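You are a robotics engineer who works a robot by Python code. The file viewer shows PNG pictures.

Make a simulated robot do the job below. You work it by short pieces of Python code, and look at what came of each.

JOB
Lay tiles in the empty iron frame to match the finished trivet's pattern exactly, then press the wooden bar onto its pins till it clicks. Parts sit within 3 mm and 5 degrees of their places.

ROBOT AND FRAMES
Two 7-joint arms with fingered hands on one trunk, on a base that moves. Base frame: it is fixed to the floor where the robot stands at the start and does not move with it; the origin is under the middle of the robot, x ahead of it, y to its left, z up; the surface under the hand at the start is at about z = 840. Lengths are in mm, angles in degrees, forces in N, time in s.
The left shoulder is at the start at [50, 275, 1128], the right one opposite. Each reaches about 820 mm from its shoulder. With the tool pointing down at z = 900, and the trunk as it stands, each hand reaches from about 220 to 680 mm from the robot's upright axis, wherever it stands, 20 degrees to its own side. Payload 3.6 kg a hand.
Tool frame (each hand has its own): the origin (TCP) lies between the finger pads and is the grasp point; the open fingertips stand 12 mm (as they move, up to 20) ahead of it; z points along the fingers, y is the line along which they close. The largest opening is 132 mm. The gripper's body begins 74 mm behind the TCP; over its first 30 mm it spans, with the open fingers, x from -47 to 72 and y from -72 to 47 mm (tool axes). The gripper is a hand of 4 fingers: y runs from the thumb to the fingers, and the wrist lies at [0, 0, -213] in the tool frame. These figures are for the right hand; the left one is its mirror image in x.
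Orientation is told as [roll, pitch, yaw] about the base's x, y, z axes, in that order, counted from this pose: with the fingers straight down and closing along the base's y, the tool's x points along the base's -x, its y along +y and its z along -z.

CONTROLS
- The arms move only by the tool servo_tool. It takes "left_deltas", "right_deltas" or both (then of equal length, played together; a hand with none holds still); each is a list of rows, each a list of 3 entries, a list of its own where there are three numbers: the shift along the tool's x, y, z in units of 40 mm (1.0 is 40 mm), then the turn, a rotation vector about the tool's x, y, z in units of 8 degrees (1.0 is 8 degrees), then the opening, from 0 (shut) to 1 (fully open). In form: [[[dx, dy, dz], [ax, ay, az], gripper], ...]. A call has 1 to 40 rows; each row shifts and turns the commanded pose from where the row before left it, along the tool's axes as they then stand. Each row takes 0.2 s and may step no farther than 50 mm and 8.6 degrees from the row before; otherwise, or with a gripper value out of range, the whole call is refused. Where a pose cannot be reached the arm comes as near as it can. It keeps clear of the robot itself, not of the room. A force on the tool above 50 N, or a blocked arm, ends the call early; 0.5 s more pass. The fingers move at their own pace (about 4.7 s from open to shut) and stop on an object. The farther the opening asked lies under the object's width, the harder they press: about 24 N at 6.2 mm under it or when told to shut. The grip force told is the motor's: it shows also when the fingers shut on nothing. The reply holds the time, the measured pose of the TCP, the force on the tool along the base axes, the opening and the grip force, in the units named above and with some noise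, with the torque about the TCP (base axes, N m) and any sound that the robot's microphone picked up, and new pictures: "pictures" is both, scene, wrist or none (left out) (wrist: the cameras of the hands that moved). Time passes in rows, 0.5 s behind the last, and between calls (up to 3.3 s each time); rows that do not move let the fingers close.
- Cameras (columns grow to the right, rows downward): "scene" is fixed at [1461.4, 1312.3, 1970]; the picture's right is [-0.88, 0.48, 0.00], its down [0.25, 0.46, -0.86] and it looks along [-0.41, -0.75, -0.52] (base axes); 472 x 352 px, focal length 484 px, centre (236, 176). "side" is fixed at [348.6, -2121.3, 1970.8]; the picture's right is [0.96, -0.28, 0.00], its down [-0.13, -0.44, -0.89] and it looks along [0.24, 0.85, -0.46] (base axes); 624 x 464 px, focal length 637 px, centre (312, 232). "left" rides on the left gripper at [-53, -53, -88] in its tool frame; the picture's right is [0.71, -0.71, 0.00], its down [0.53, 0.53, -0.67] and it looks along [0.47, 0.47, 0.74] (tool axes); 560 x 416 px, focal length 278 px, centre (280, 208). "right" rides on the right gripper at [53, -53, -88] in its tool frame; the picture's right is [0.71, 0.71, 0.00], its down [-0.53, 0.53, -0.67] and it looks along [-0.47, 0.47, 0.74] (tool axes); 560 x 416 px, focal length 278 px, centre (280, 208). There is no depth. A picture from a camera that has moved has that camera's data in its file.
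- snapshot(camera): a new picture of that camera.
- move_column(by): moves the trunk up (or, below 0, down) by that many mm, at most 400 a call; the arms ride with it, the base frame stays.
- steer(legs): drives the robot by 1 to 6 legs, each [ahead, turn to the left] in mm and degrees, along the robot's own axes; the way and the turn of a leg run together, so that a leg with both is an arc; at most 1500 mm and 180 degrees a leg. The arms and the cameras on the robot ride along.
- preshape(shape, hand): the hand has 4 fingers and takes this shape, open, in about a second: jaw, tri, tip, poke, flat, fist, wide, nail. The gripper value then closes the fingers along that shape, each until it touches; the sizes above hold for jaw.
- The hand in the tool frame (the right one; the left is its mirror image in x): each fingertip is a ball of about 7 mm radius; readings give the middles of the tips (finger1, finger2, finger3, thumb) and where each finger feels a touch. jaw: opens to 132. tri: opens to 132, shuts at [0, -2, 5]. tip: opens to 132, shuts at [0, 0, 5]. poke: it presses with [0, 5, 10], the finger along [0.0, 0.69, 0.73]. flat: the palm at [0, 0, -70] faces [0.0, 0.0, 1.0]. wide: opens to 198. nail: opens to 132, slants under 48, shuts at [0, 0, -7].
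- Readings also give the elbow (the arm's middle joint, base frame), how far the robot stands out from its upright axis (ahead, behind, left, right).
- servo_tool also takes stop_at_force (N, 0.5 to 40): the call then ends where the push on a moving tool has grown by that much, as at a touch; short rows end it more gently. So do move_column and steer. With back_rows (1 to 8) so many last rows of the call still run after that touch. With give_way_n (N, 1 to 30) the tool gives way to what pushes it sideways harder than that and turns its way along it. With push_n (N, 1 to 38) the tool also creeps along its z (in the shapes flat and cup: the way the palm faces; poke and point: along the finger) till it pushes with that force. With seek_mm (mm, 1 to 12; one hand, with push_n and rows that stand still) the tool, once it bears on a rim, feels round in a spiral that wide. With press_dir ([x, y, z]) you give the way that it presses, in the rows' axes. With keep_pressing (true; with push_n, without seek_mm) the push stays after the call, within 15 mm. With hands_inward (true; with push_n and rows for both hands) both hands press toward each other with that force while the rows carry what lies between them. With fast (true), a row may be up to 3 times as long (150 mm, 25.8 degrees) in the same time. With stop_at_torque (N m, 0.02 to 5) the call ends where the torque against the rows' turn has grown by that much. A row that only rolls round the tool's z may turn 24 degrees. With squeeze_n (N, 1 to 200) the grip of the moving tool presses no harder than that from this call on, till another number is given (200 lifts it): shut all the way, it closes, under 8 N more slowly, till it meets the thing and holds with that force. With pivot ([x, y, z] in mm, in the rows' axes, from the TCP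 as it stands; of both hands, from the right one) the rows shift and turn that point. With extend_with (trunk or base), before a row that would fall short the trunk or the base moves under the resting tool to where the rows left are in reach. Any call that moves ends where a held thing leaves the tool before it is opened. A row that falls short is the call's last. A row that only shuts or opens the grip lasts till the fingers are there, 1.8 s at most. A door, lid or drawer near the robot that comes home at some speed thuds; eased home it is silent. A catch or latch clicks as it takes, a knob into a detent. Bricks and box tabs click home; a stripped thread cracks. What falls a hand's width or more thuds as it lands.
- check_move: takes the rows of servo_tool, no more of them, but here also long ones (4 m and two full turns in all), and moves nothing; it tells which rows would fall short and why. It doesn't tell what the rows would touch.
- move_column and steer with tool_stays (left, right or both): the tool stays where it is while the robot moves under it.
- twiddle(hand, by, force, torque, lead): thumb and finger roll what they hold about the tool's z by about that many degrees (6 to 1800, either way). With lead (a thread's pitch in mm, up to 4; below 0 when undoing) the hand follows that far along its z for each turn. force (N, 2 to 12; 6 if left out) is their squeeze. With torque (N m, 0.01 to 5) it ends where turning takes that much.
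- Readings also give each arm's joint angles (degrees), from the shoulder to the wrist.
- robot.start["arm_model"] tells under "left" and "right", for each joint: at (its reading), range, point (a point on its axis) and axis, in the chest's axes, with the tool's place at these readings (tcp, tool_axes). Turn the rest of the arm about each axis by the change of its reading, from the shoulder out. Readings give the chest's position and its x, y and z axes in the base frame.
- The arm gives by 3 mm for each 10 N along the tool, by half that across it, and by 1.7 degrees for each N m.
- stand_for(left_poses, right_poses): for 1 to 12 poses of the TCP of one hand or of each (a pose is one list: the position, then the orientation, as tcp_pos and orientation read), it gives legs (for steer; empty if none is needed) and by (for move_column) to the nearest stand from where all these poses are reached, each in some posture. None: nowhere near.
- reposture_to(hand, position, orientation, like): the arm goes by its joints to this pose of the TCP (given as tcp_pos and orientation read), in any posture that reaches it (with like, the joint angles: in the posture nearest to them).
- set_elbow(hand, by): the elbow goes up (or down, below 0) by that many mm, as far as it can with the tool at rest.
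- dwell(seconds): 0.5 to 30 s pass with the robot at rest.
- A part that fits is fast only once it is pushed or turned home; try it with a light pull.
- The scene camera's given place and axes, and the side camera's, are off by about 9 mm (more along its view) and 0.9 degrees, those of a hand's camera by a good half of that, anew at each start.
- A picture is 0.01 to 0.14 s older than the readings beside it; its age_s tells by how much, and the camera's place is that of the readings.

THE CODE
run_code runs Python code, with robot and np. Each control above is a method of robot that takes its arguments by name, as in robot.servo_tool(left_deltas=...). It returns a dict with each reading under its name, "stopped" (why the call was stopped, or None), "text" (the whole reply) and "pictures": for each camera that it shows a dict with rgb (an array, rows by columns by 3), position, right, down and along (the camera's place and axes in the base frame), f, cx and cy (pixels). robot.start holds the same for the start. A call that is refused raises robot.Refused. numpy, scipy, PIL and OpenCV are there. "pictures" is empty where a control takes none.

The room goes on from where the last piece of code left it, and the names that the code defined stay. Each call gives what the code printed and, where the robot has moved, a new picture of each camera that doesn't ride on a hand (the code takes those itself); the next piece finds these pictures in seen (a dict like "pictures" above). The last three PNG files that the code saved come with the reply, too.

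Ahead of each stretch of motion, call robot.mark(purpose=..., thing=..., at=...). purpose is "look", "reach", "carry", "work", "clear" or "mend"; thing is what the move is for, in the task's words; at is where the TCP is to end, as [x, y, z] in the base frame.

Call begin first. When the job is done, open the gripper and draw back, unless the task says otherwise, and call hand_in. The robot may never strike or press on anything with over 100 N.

Request:
begin()

```text
The code runs in /workdir/runs/start0.
t: 0.0
left_tcp_pos: [416.3, 54.1, 1107.7]
left_orientation: [0.1, 0.0, 0.0]
left_contact_force: [1.3, 0.7, 0.2]
left_wrist_torque: [-0.02, 0.0, 0.01]
left_finger_gap: 131.9
left_grasp_force: 0.0
left_shape: jaw
left_fingertips: [[-71.9, 0.5, 4.4], [-0.5, 73.1, 5.5], [73.2, 0.0, 5.5], [-0.7, -73.4, 5.9]]
left_joint angles: [107.0, 36.7, -61.2, 89.4, -70.9, 105.9, -9.7]
left_elbow: [339.2, 320.0, 1235.0]
right_tcp_pos: [446.1, -369.0, 1143.9]
right_orientation: [0.0, -0.1, 0.0]
right_contact_force: [0.3, 0.7, -0.2]
right_wrist_torque: [-0.01, -0.01, -0.01]
right_finger_gap: 131.9
right_grasp_force: 0.1
right_shape: jaw
right_fingertips: [[72.1, -0.2, 4.1], [0.1, 71.9, 4.4], [-71.7, -0.1, 5.6], [0.0, -73.5, 5.0]]
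right_joint angles: [96.8, 77.2, -58.4, 89.4, -71.7, 115.2, 129.6]
right_elbow: [231.2, -512.5, 1224.2]
trunk travel left (down, up): [-380.0, 295.0]
robot x, y, heading: [2.4, -0.4, -0.2]
stands out: [527.0, 250.0, 386.0, 577.0]
chest position: [11.1, -0.6, 1103.6]
chest axes: [[0.9989, 0.0, -0.0476], [0.0, 1.0, 0.0], [0.0476, 0.0, 0.9989]]
at 0 s; pictures: scene, side
```

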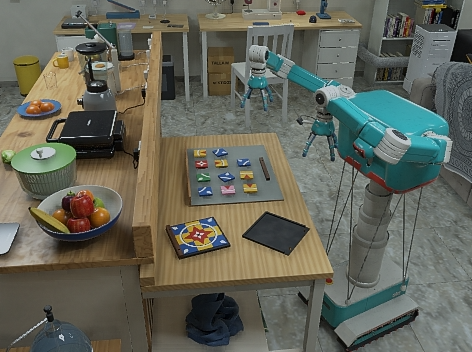

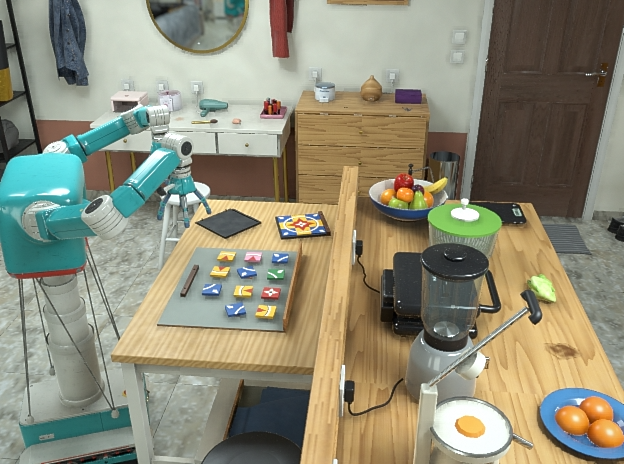

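```python
from PIL import Image
import cv2
print(robot.start.keys())
P={}
for c in ['scene','side','left','right']:
    r=robot.snapshot(camera=c)
    P[c]=r['pictures'][c]
    print(c,{k:v for k,v in P[c].items() if k!='rgb'})
def sv(img,name,box=None,s=1):
    im=Image.fromarray(img)
    if box: im=im.crop(box)
    im=im.resize((int(im.width*s),int(im.height*s)),Image.LANCZOS); im.save(name)
sv(P['left']['rgb'],'l.png',s=2); sv(P['right']['rgb'],'r.png',s=2); sv(P['side']['rgb'],'s.png',(140,190,350,350),6)
print(robot.start['arm_model'])
```

```text
dict_keys(['stopped', 'text', 't', 'left_tcp_pos', 'left_orientation', 'left_contact_force', 'left_wrist_torque', 'left_finger_gap', 'left_grasp_force', 'left_shape', 'left_fingertips', 'left_joint angles', 'left_elbow', 'right_tcp_pos', 'right_orientation', 'right_contact_force', 'right_wrist_torque', 'right_finger_gap', 'right_grasp_force', 'right_shape', 'right_fingertips', 'right_joint angles', 'right_elbow', 'trunk travel left (down, up)', 'robot x, y, heading', 'stands out', 'chest position', 'chest axes', 'pictures', 'arm_model'])
scene {'position': array([1461.4, 1312.3, 1970. ]), 'right': array([-0.8777,  0.4793,  0.    ]), 'down': array([ 0.2485,  0.4551, -0.8551]), 'along': array([-0.4098, -0.7505, -0.5185]), 'f': 483.6, 'cx': 236.0, 'cy': 176.0, 'age_s': 0.045}
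side {'position': array([  348.6, -2121.3,  1970.8]), 'right': array([ 0.9612, -0.276 ,  0.    ]), 'down': array([-0.127 , -0.4424, -0.8878]), 'along': array([ 0.245 ,  0.8533, -0.4603]), 'f': 637.4, 'cx': 312.0, 'cy': 232.0, 'age_s': 0.043}
left {'position': array([ 468.3,    1.9, 1194.2]), 'right': array([-7.078e-01, -7.064e-01, -7.000e-04]), 'down': array([-0.5254,  0.5258,  0.669 ]), 'along': array([-0.4722,  0.4739, -0.7432]), 'f': 278.1, 'cx': 280.0, 'cy': 208.0, 'age_s': 0.047}
right {'position': array([ 392.4, -422.4, 1229.5]), 'right': array([-0.7074,  0.7068, -0.0009]), 'down': array([0.5257, 0.5271, 0.6677]), 'along': array([ 0.4725,  0.4718, -0.7444]), 'f': 278.1, 'cx': 280.0, 'cy': 208.0, 'age_s': 0.051}
{'left': {'at': [106.98, 36.65, -61.22, 89.39, -70.91, 105.9, -9.7], 'range': [[-66.0, 170.0], [-23.0, 147.0], [-147.0, 147.0], [2.0, 144.0], [-164.0, 164.0], [-115.0, 115.0], [-172.0, 172.0]], 'point': [[18.9, 214.6, 1.5], [38.1, 275.0, 26.3], [122.5, 297.2, 60.2], [323.4, 321.2, 147.4], [363.3, 241.0, 183.8], [392.3, 55.3, 238.9], [395.0, 55.3, 183.9]], 'axis': [[0.0003, -0.9554, -0.2955], [-0.2929, -0.2826, 0.9134], [-0.9014, -0.2369, -0.3623], [0.4102, -0.1998, -0.8898], [-0.1481, 0.9482, -0.2812], [0.9846, 0.1681, 0.0485], [-0.0491, -0.0004, 0.9988]], 'slides': [False, False, False, False, False, False, False], 'tcp': [402.7, 55.4, 26.2], 'tool_axes': [[-0.9988, 0.0003, -0.0491], [0.0003, 1.0, 0.0004], [0.0491, 0.0004, -0.9988]]}, 'right': {'at': [96.85, 77.23, -58.44, 89.37, -71.7, 115.23, 129.59], 'range': [[-66.0, 170.0], [-23.0, 147.0], [-147.0, 147.0], [2.0, 144.0], [-164.0, 164.0], [-115.0, 115.0], [-172.0, 172.0]], 'point': [[18.9, -214.5, 1.5], [38.8, -275.9, 23.0], [85.2, -351.7, 52.3], [213.0, -511.6, 134.1], [289.5, -482.2, 185.3], [421.8, -369.2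, 275.2], [424.4, -369.2, 220.2]], 'axis': [[-0.0003, -0.9553, 0.2956], [0.1201, -0.2934, -0.9484], [0.4955, -0.8101, 0.3134], [-0.5526, -0.0156, 0.8333], [0.6756, 0.5772, 0.4588], [-0.6369, 0.7703, -0.0311], [0.048, -0.0007, -0.9989]], 'slides': [False, False, False, False, False, False, False], 'tcp': [432.0, -369.3, 62.5], 'tool_axes': [[-0.9989, -0.0005, -0.048], [-0.0004, 1.0, -0.0007], [0.048, -0.0007, -0.9989]]}}
at 0 s; pictures: l.png, r.png, s.png
```

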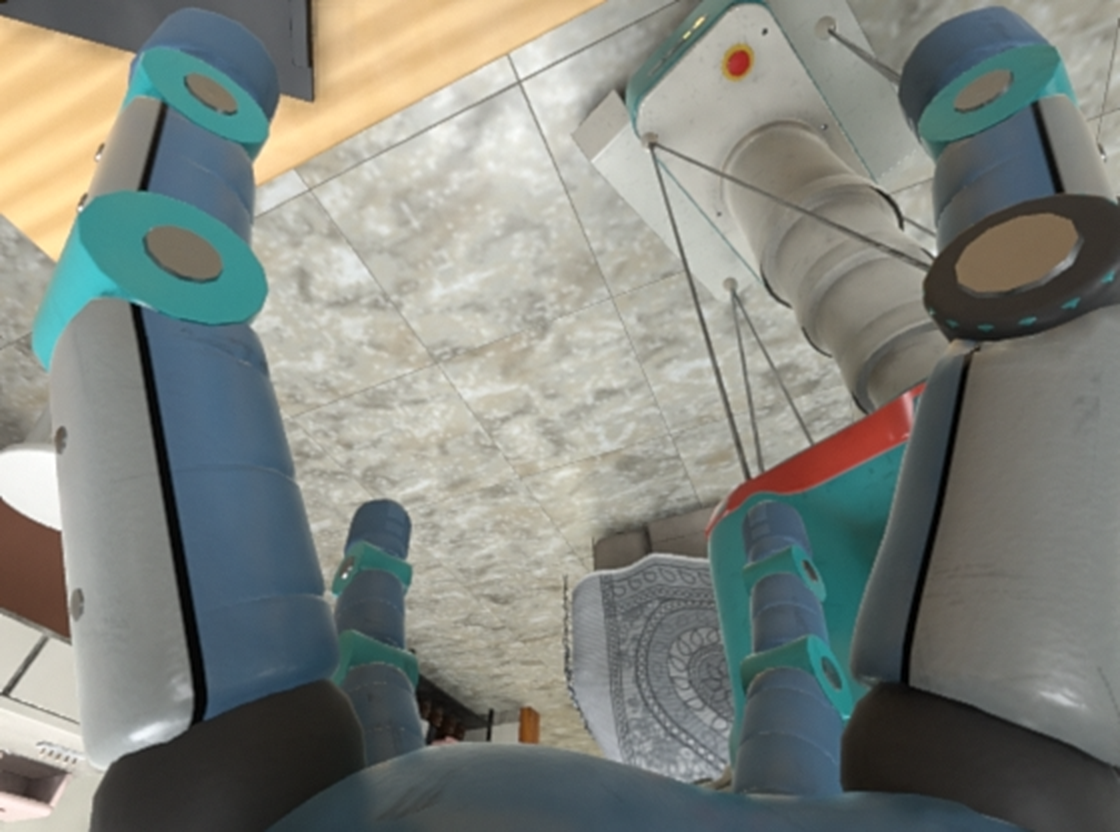

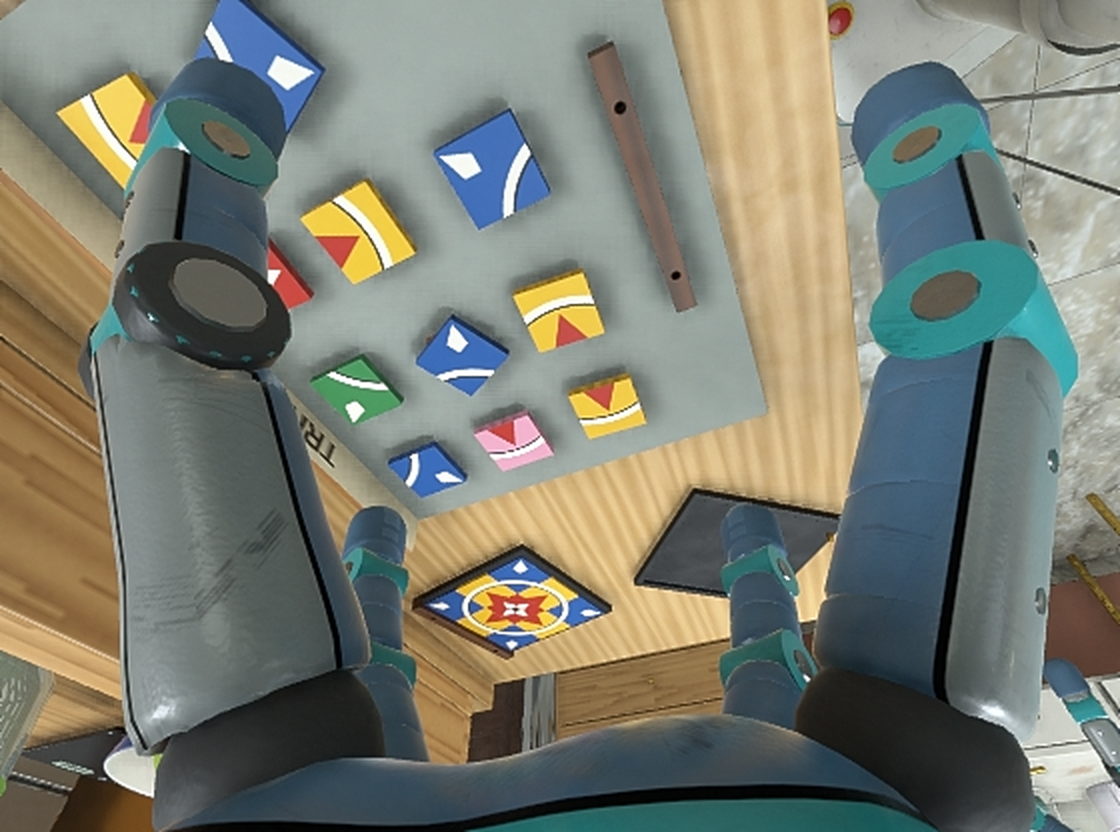

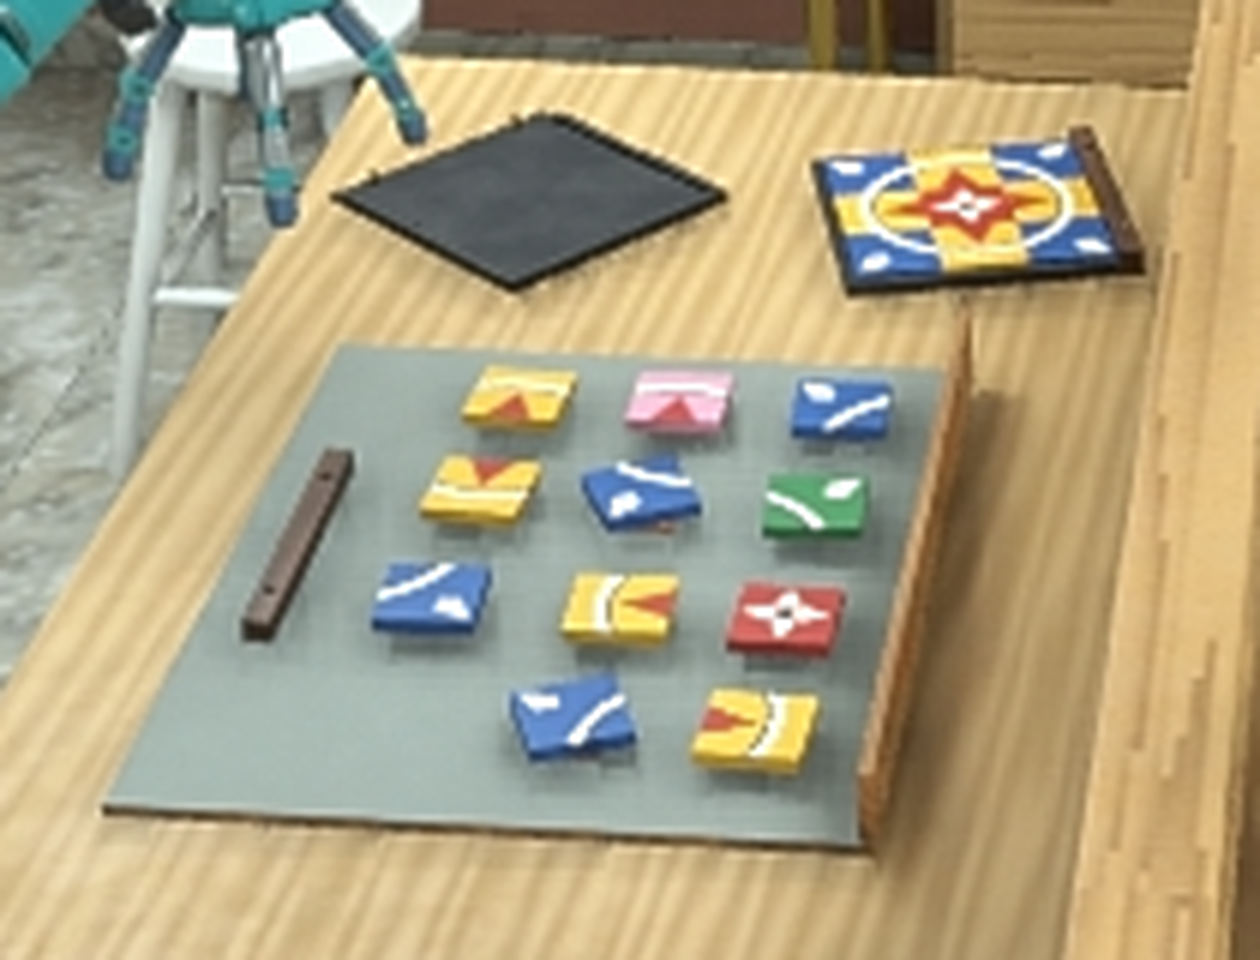

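```python
def proj(cam,X):
    X=np.asarray(X,float); d=X-cam['position']
    z=d@cam['along']
    return np.stack([cam['cx']+cam['f']*(d@cam['right'])/z, cam['cy']+cam['f']*(d@cam['down'])/z],-1)
def ray(cam,u,v):
    d=cam['along']+cam['right']*(u-cam['cx'])/cam['f']+cam['down']*(v-cam['cy'])/cam['f']
    return d/np.linalg.norm(d)
def bp(cam,u,v,z):
    d=ray(cam,u,v); return cam['position']+d*(z-cam['position'][2])/d[2]
def ortho(cam,x0,x1,y0,y1,z,s=2,grid=50,name=None):
    # picture: right = +x, up = +y
    xs=np.arange(x0,x1,1/s); ys=np.arange(y1,y0,-1/s)
    X,Y=np.meshgrid(xs,ys); uv=proj(cam,np.stack([X,Y,np.full_like(X,z)],-1)).astype(np.float32)-0.5
    im=cv2.remap(cam['rgb'],uv[...,0],uv[...,1],cv2.INTER_CUBIC)
    im=np.ascontiguousarray(im)
    if grid:
        for x in np.arange(np.ceil(x0/grid)*grid,x1,grid):
            c=int((x-x0)*s); cv2.line(im,(c,0),(c,8),(255,0,255),1); cv2.putText(im,str(int(x)),(c+2,20),0,0.4,(255,0,255),1)
            for y in np.arange(np.ceil(y0/grid)*grid,y1,grid):
                cv2.drawMarker(im,(c,int((y1-y)*s)),(255,0,255),cv2.MARKER_CROSS,5,1)
        for y in np.arange(np.ceil(y0/grid)*grid,y1,grid):
            r=int((y1-y)*s); cv2.putText(im,str(int(y)),(2,r),0,0.4,(255,0,255),1)
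    if name: Image.fromarray(im).save(name)
    return im
def avg(c,n=8):
    ps=[robot.snapshot(camera=c)['pictures'][c] for i in range(n)]
    p=dict(ps[-1]); p['rgb']=np.mean([q['rgb'].astype(float) for q in ps],0).round().astype(np.uint8)
    for k in ['position','right','down','along']: p[k]=np.mean([q[k] for q in ps],0)
    return p
for c in P: P[c]=avg(c)
ortho(P['side'],250,900,-550,400,850,1.2,name='a.png')
ortho(P['scene'],250,900,-550,400,850,1.2,name='b.png')
ortho(P['right'],250,900,-550,400,850,1.2,name='c.png')
print(robot.snapshot(camera='side')['text'])
```

```text
taken
at 0 s; pictures: a.png, b.png, c.png
```

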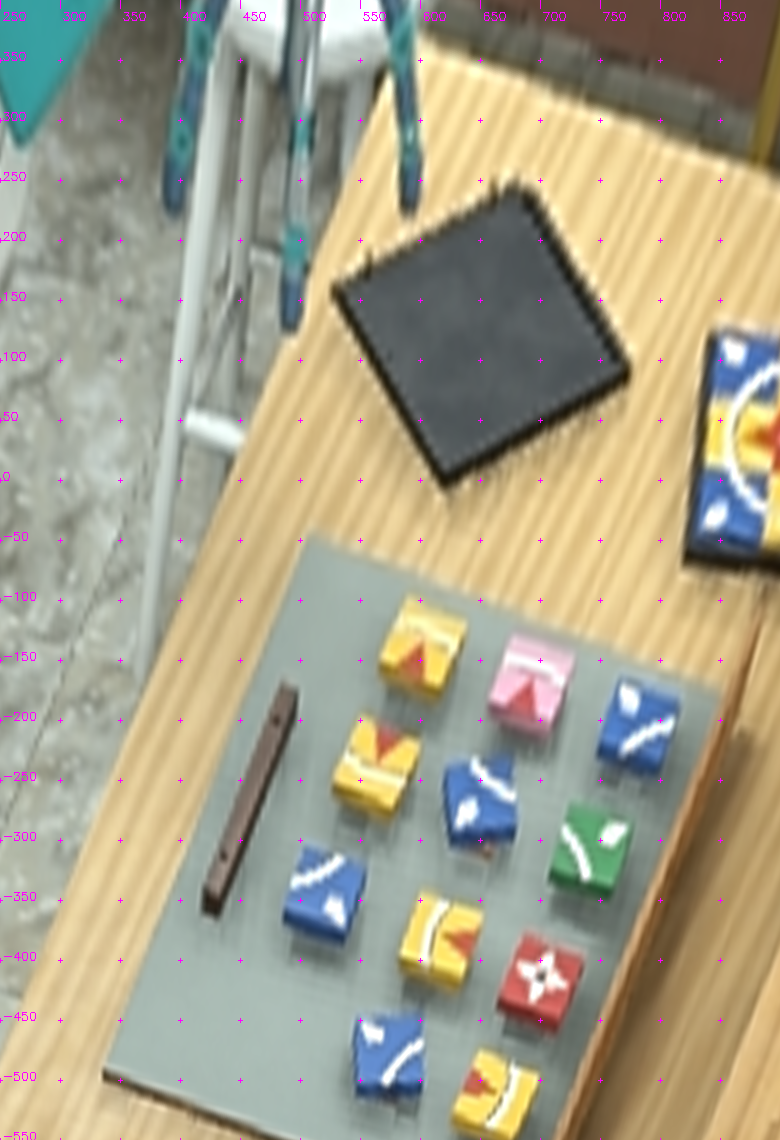

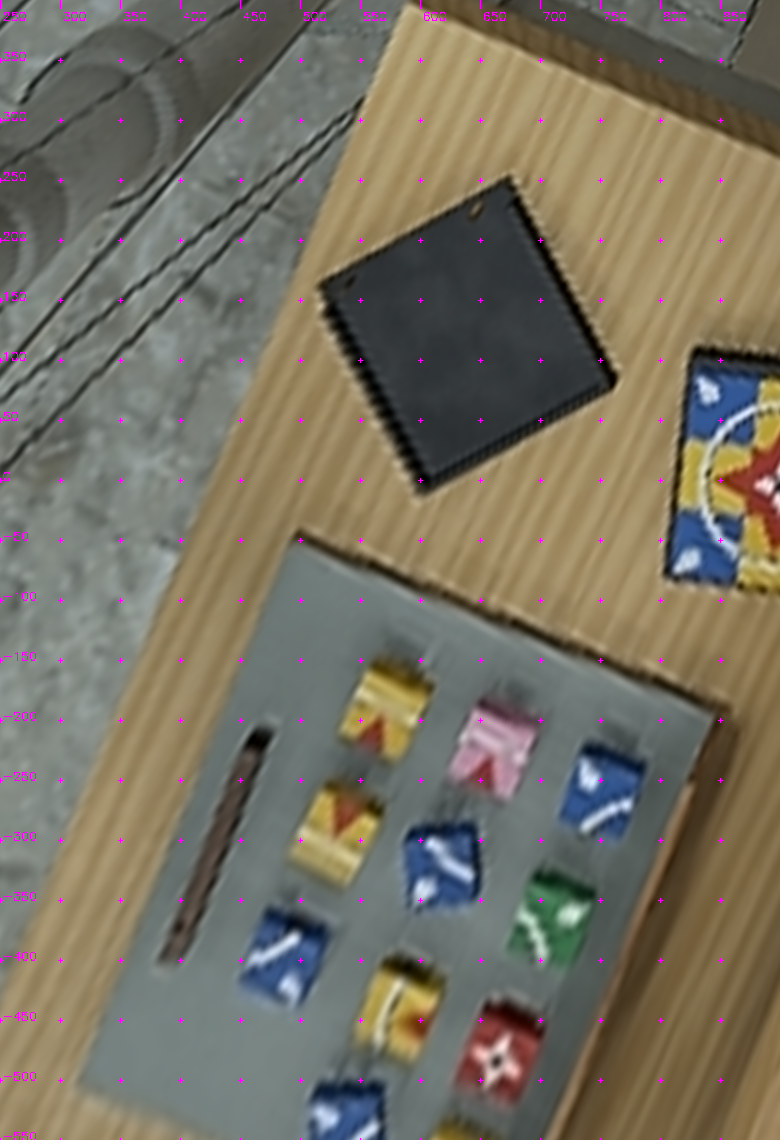

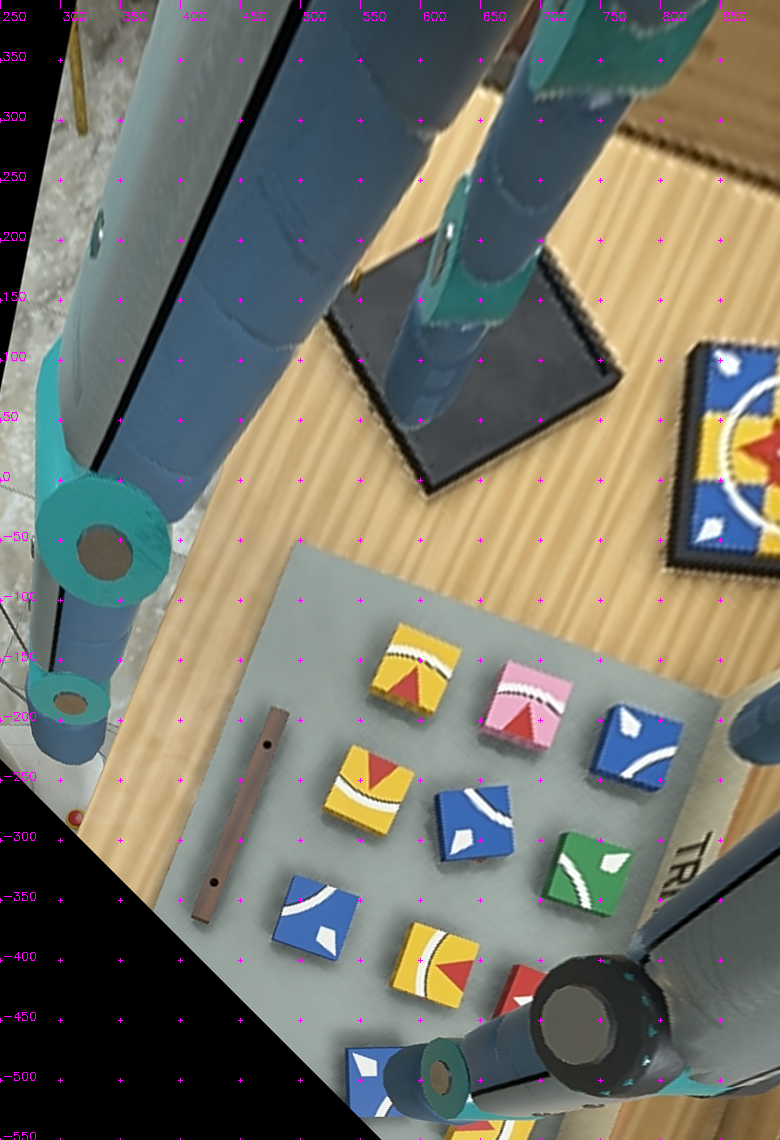

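```python
a=ortho(P['side'],780,1060,-130,150,858,2.2);b=ortho(P['scene'],780,1060,-130,150,858,2.2);c=ortho(P['right'],780,1060,-130,150,858,2.2)
Image.fromarray(np.hstack([a,b,c])).save('a.png')
sv(P['scene']['rgb'],'b.png',(150,130,330,270),7)
sv(P['right']['rgb'],'c.png',(190,220,440,350),5)
```

```text
at 0 s; pictures: a.png, b.png, c.png
```

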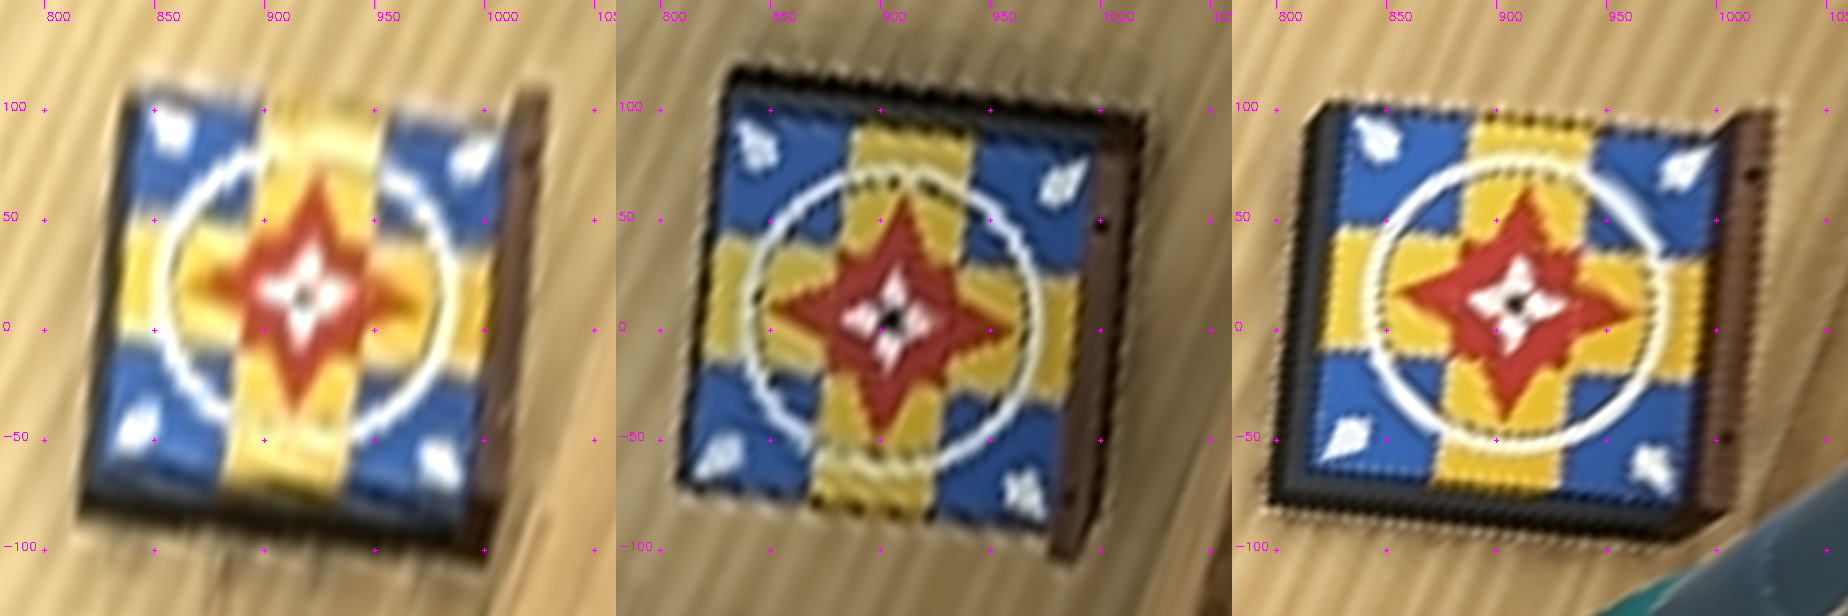

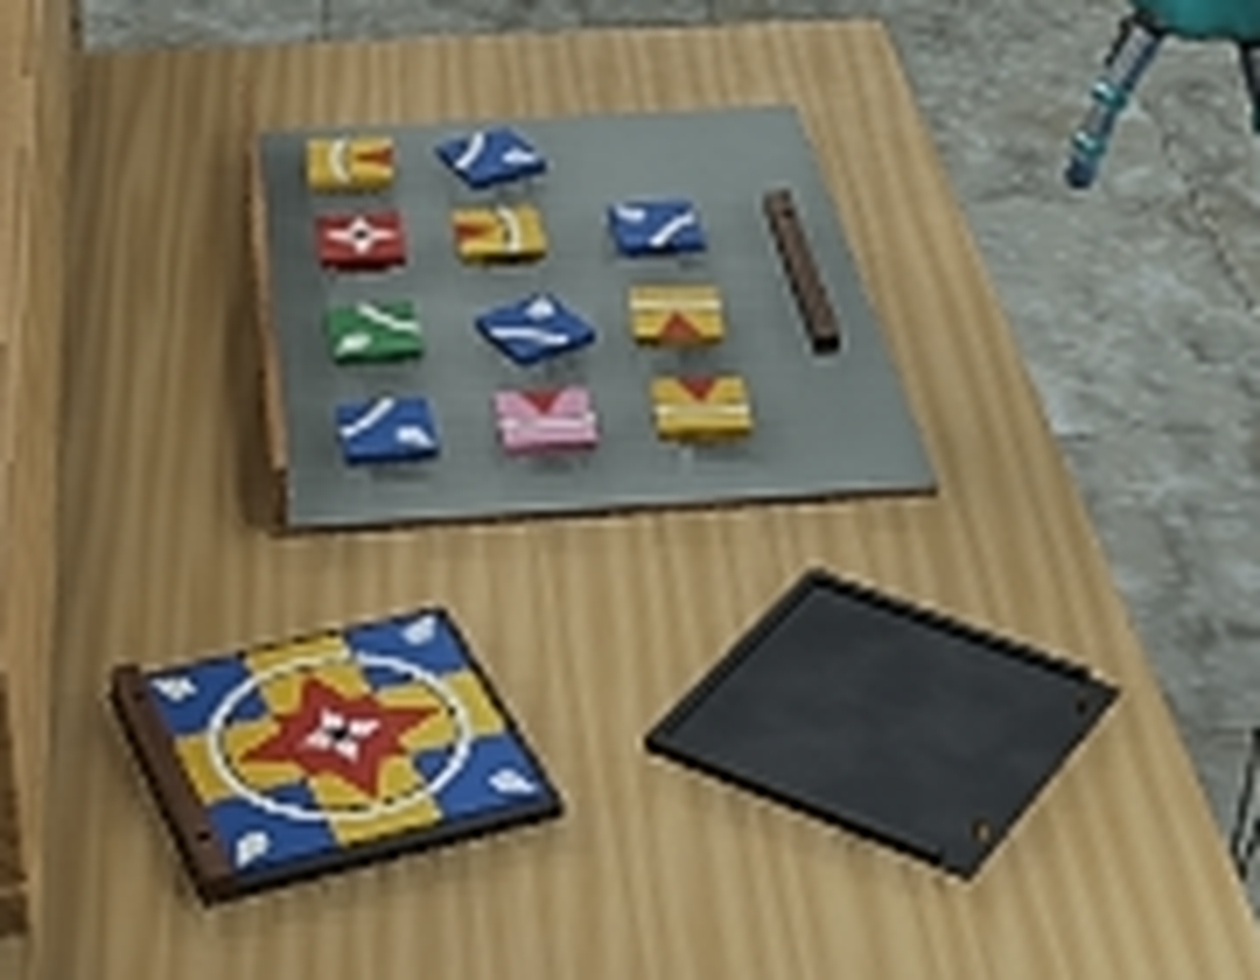

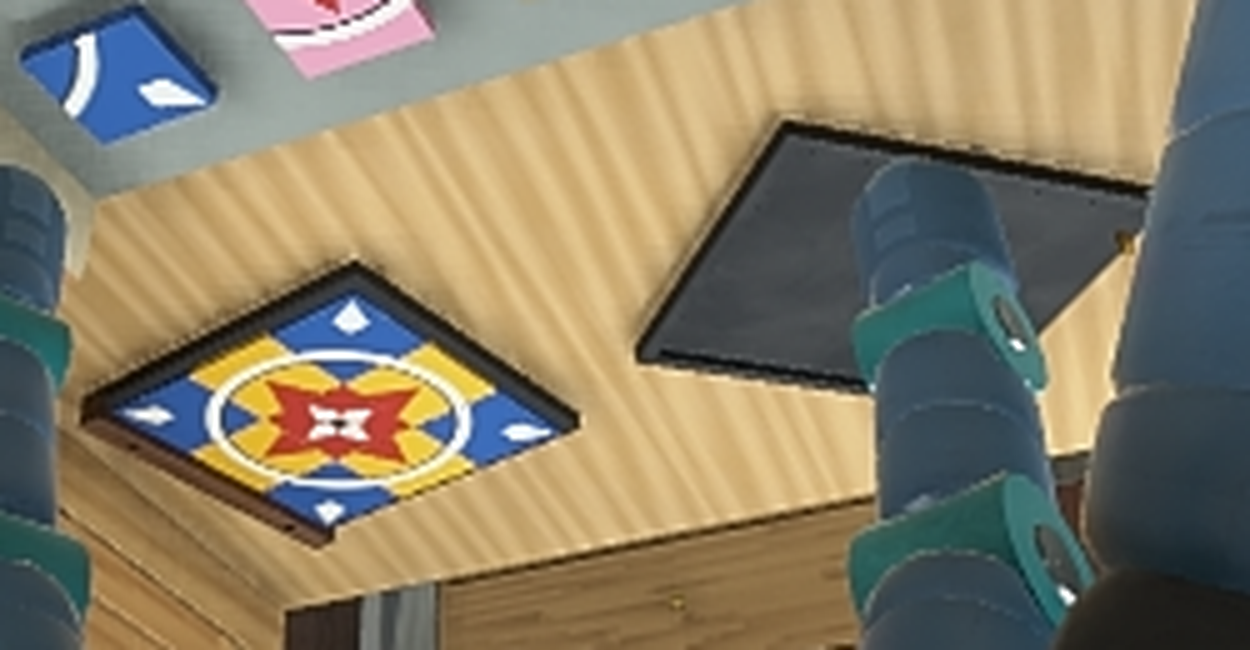

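```python
sv(P['scene']['rgb'],'a.png',(130,150,472,352),4)
sv(P['side']['rgb'],'b.png',(0,240,330,464),4)
ortho(P['left'],-400,700,-500,600,150,0.9,grid=100,name='c.png')
```

```text
at 0 s; pictures: a.png, b.png, c.png
```

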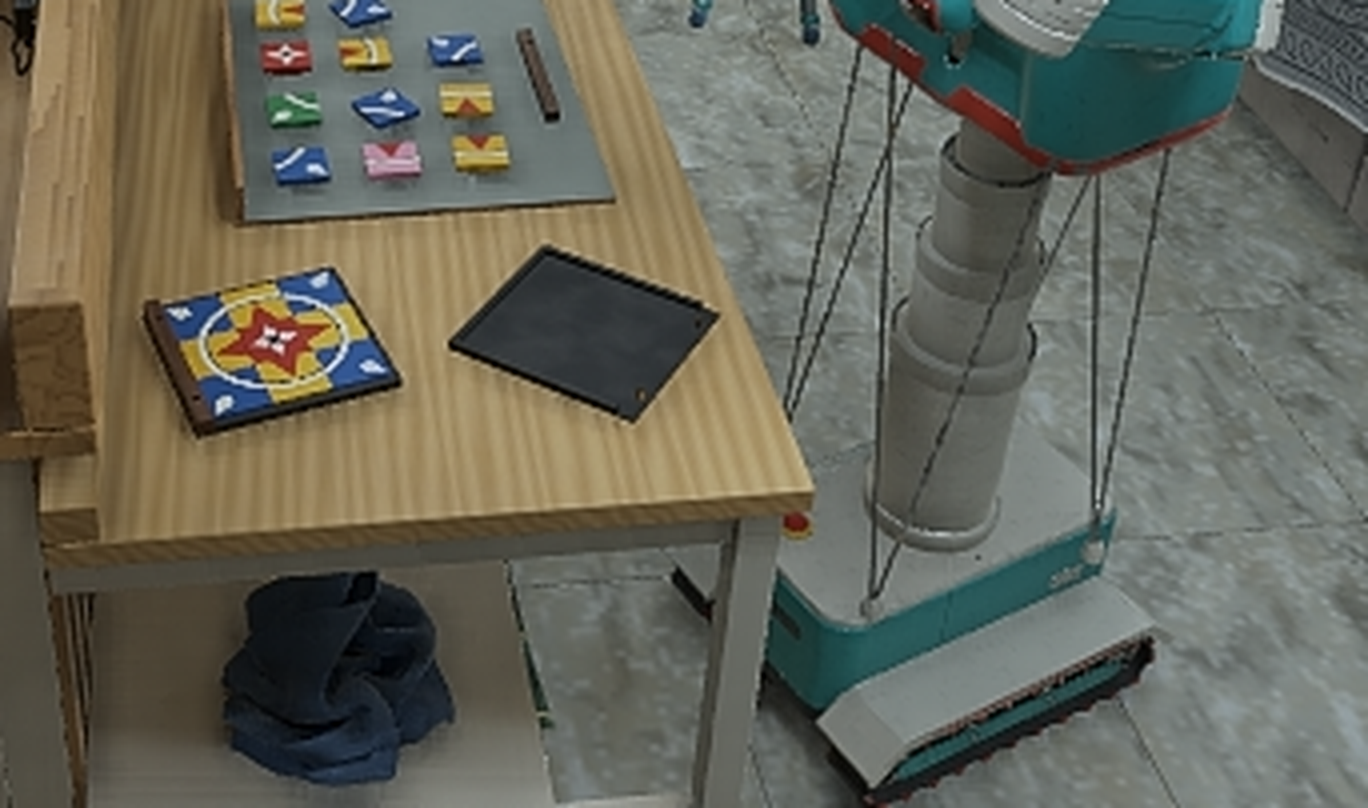

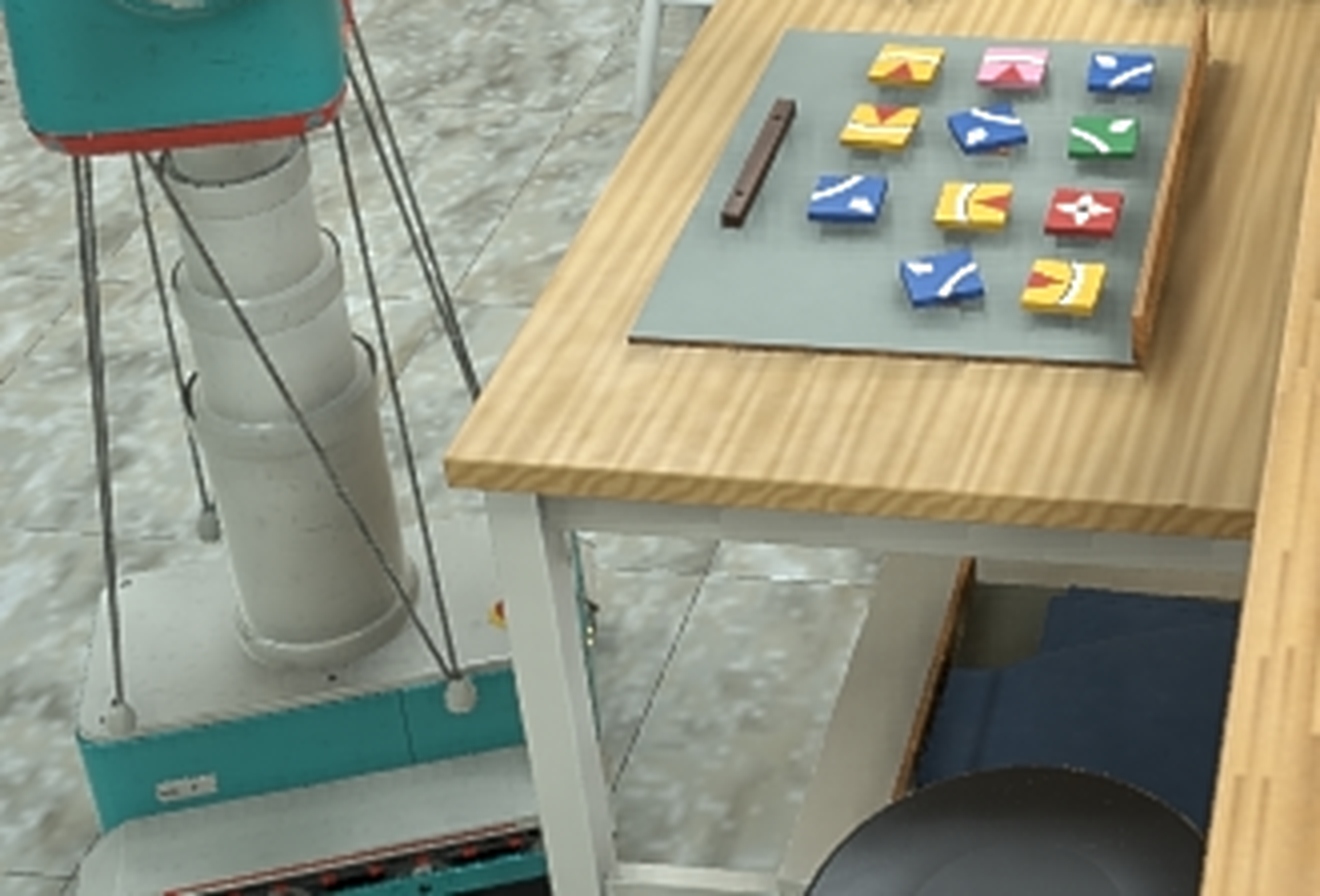

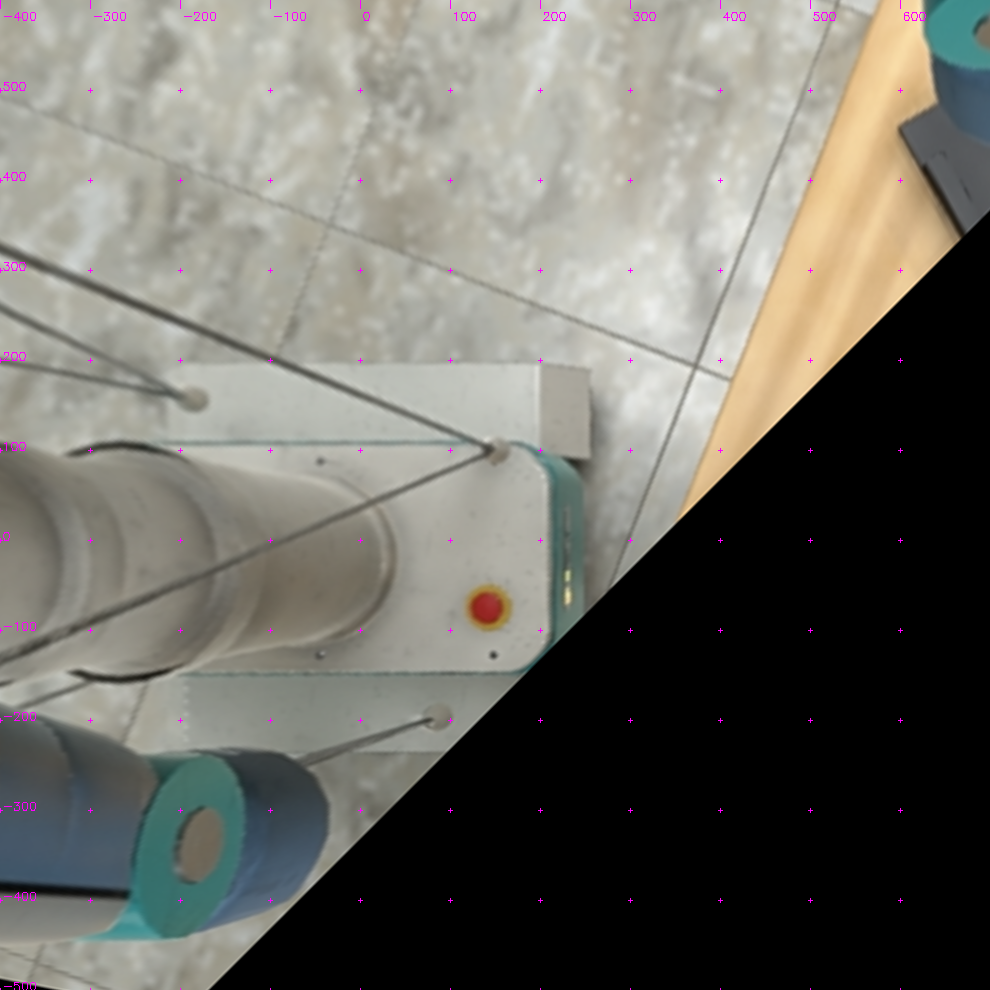

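```python
np.set_printoptions(precision=1,suppress=True,linewidth=160)
def tri(obs):
    A=np.zeros((3,3));b=np.zeros(3)
    for cam,u,v in obs:
        d=ray(cam,u,v);M=np.eye(3)-np.outer(d,d);A+=M;b+=M@cam['position']
    X=np.linalg.solve(A,b); return X,[np.round(proj(c,X)-[u,v],1) for c,u,v in obs]
sc=lambda u,v:(P['scene'],130+u/4,150+v/4); sd=lambda u,v:(P['side'],u/4,240+v/4)
n=np.array([np.cos(np.radians(-21.5)),np.sin(np.radians(-21.5)),0]); tv=np.array([-n[1],n[0],0])
for nm,o,z in [('tabL',sc(812,490),840),('tabR',sd(445,458),840),('shelf',sc(552,803),150),('shelf',sc(552,803),250),('shelfR',sd(778,880),150),('shelfR',sd(778,880),250)]:
    X=bp(*o,z);print(nm,X,X@n,X@tv)
ortho(P['right'],380,820,-580,-100,868,2.2,grid=20,name='a.png')
ortho(P['side'],380,820,-580,-100,868,2.2,grid=20,name='b.png')
a=ortho(P['side'],490,790,-40,270,845,2);b=ortho(P['scene'],490,790,-40,270,845,2);c=ortho(P['right'],490,790,-40,270,845,2);d=ortho(P['left'],490,790,-40,270,845,2)
Image.fromarray(np.vstack([np.hstack([a,b]),np.hstack([c,d])])).save('c.png')
```

```text
tabL [582.1 388.2 840. ] 399.28220576779506 574.536843224772
tabR [ 201.4 -588.5  840. ] 403.0654777168462 -473.7674731636777
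shelf [629.8  93.1 150. ] 551.8972601665012 317.4510202118619
shelf [675.5 160.1 250. ] 569.8563488396953 396.5246931231716
shelfR [ 401.  -375.3  150. ] 510.6209217550763 -202.18476417291052
shelfR [ 398.1 -471.2  250. ] 543.0891606991509 -292.4608897853483
at 0 s; pictures: a.png, b.png, c.png
```

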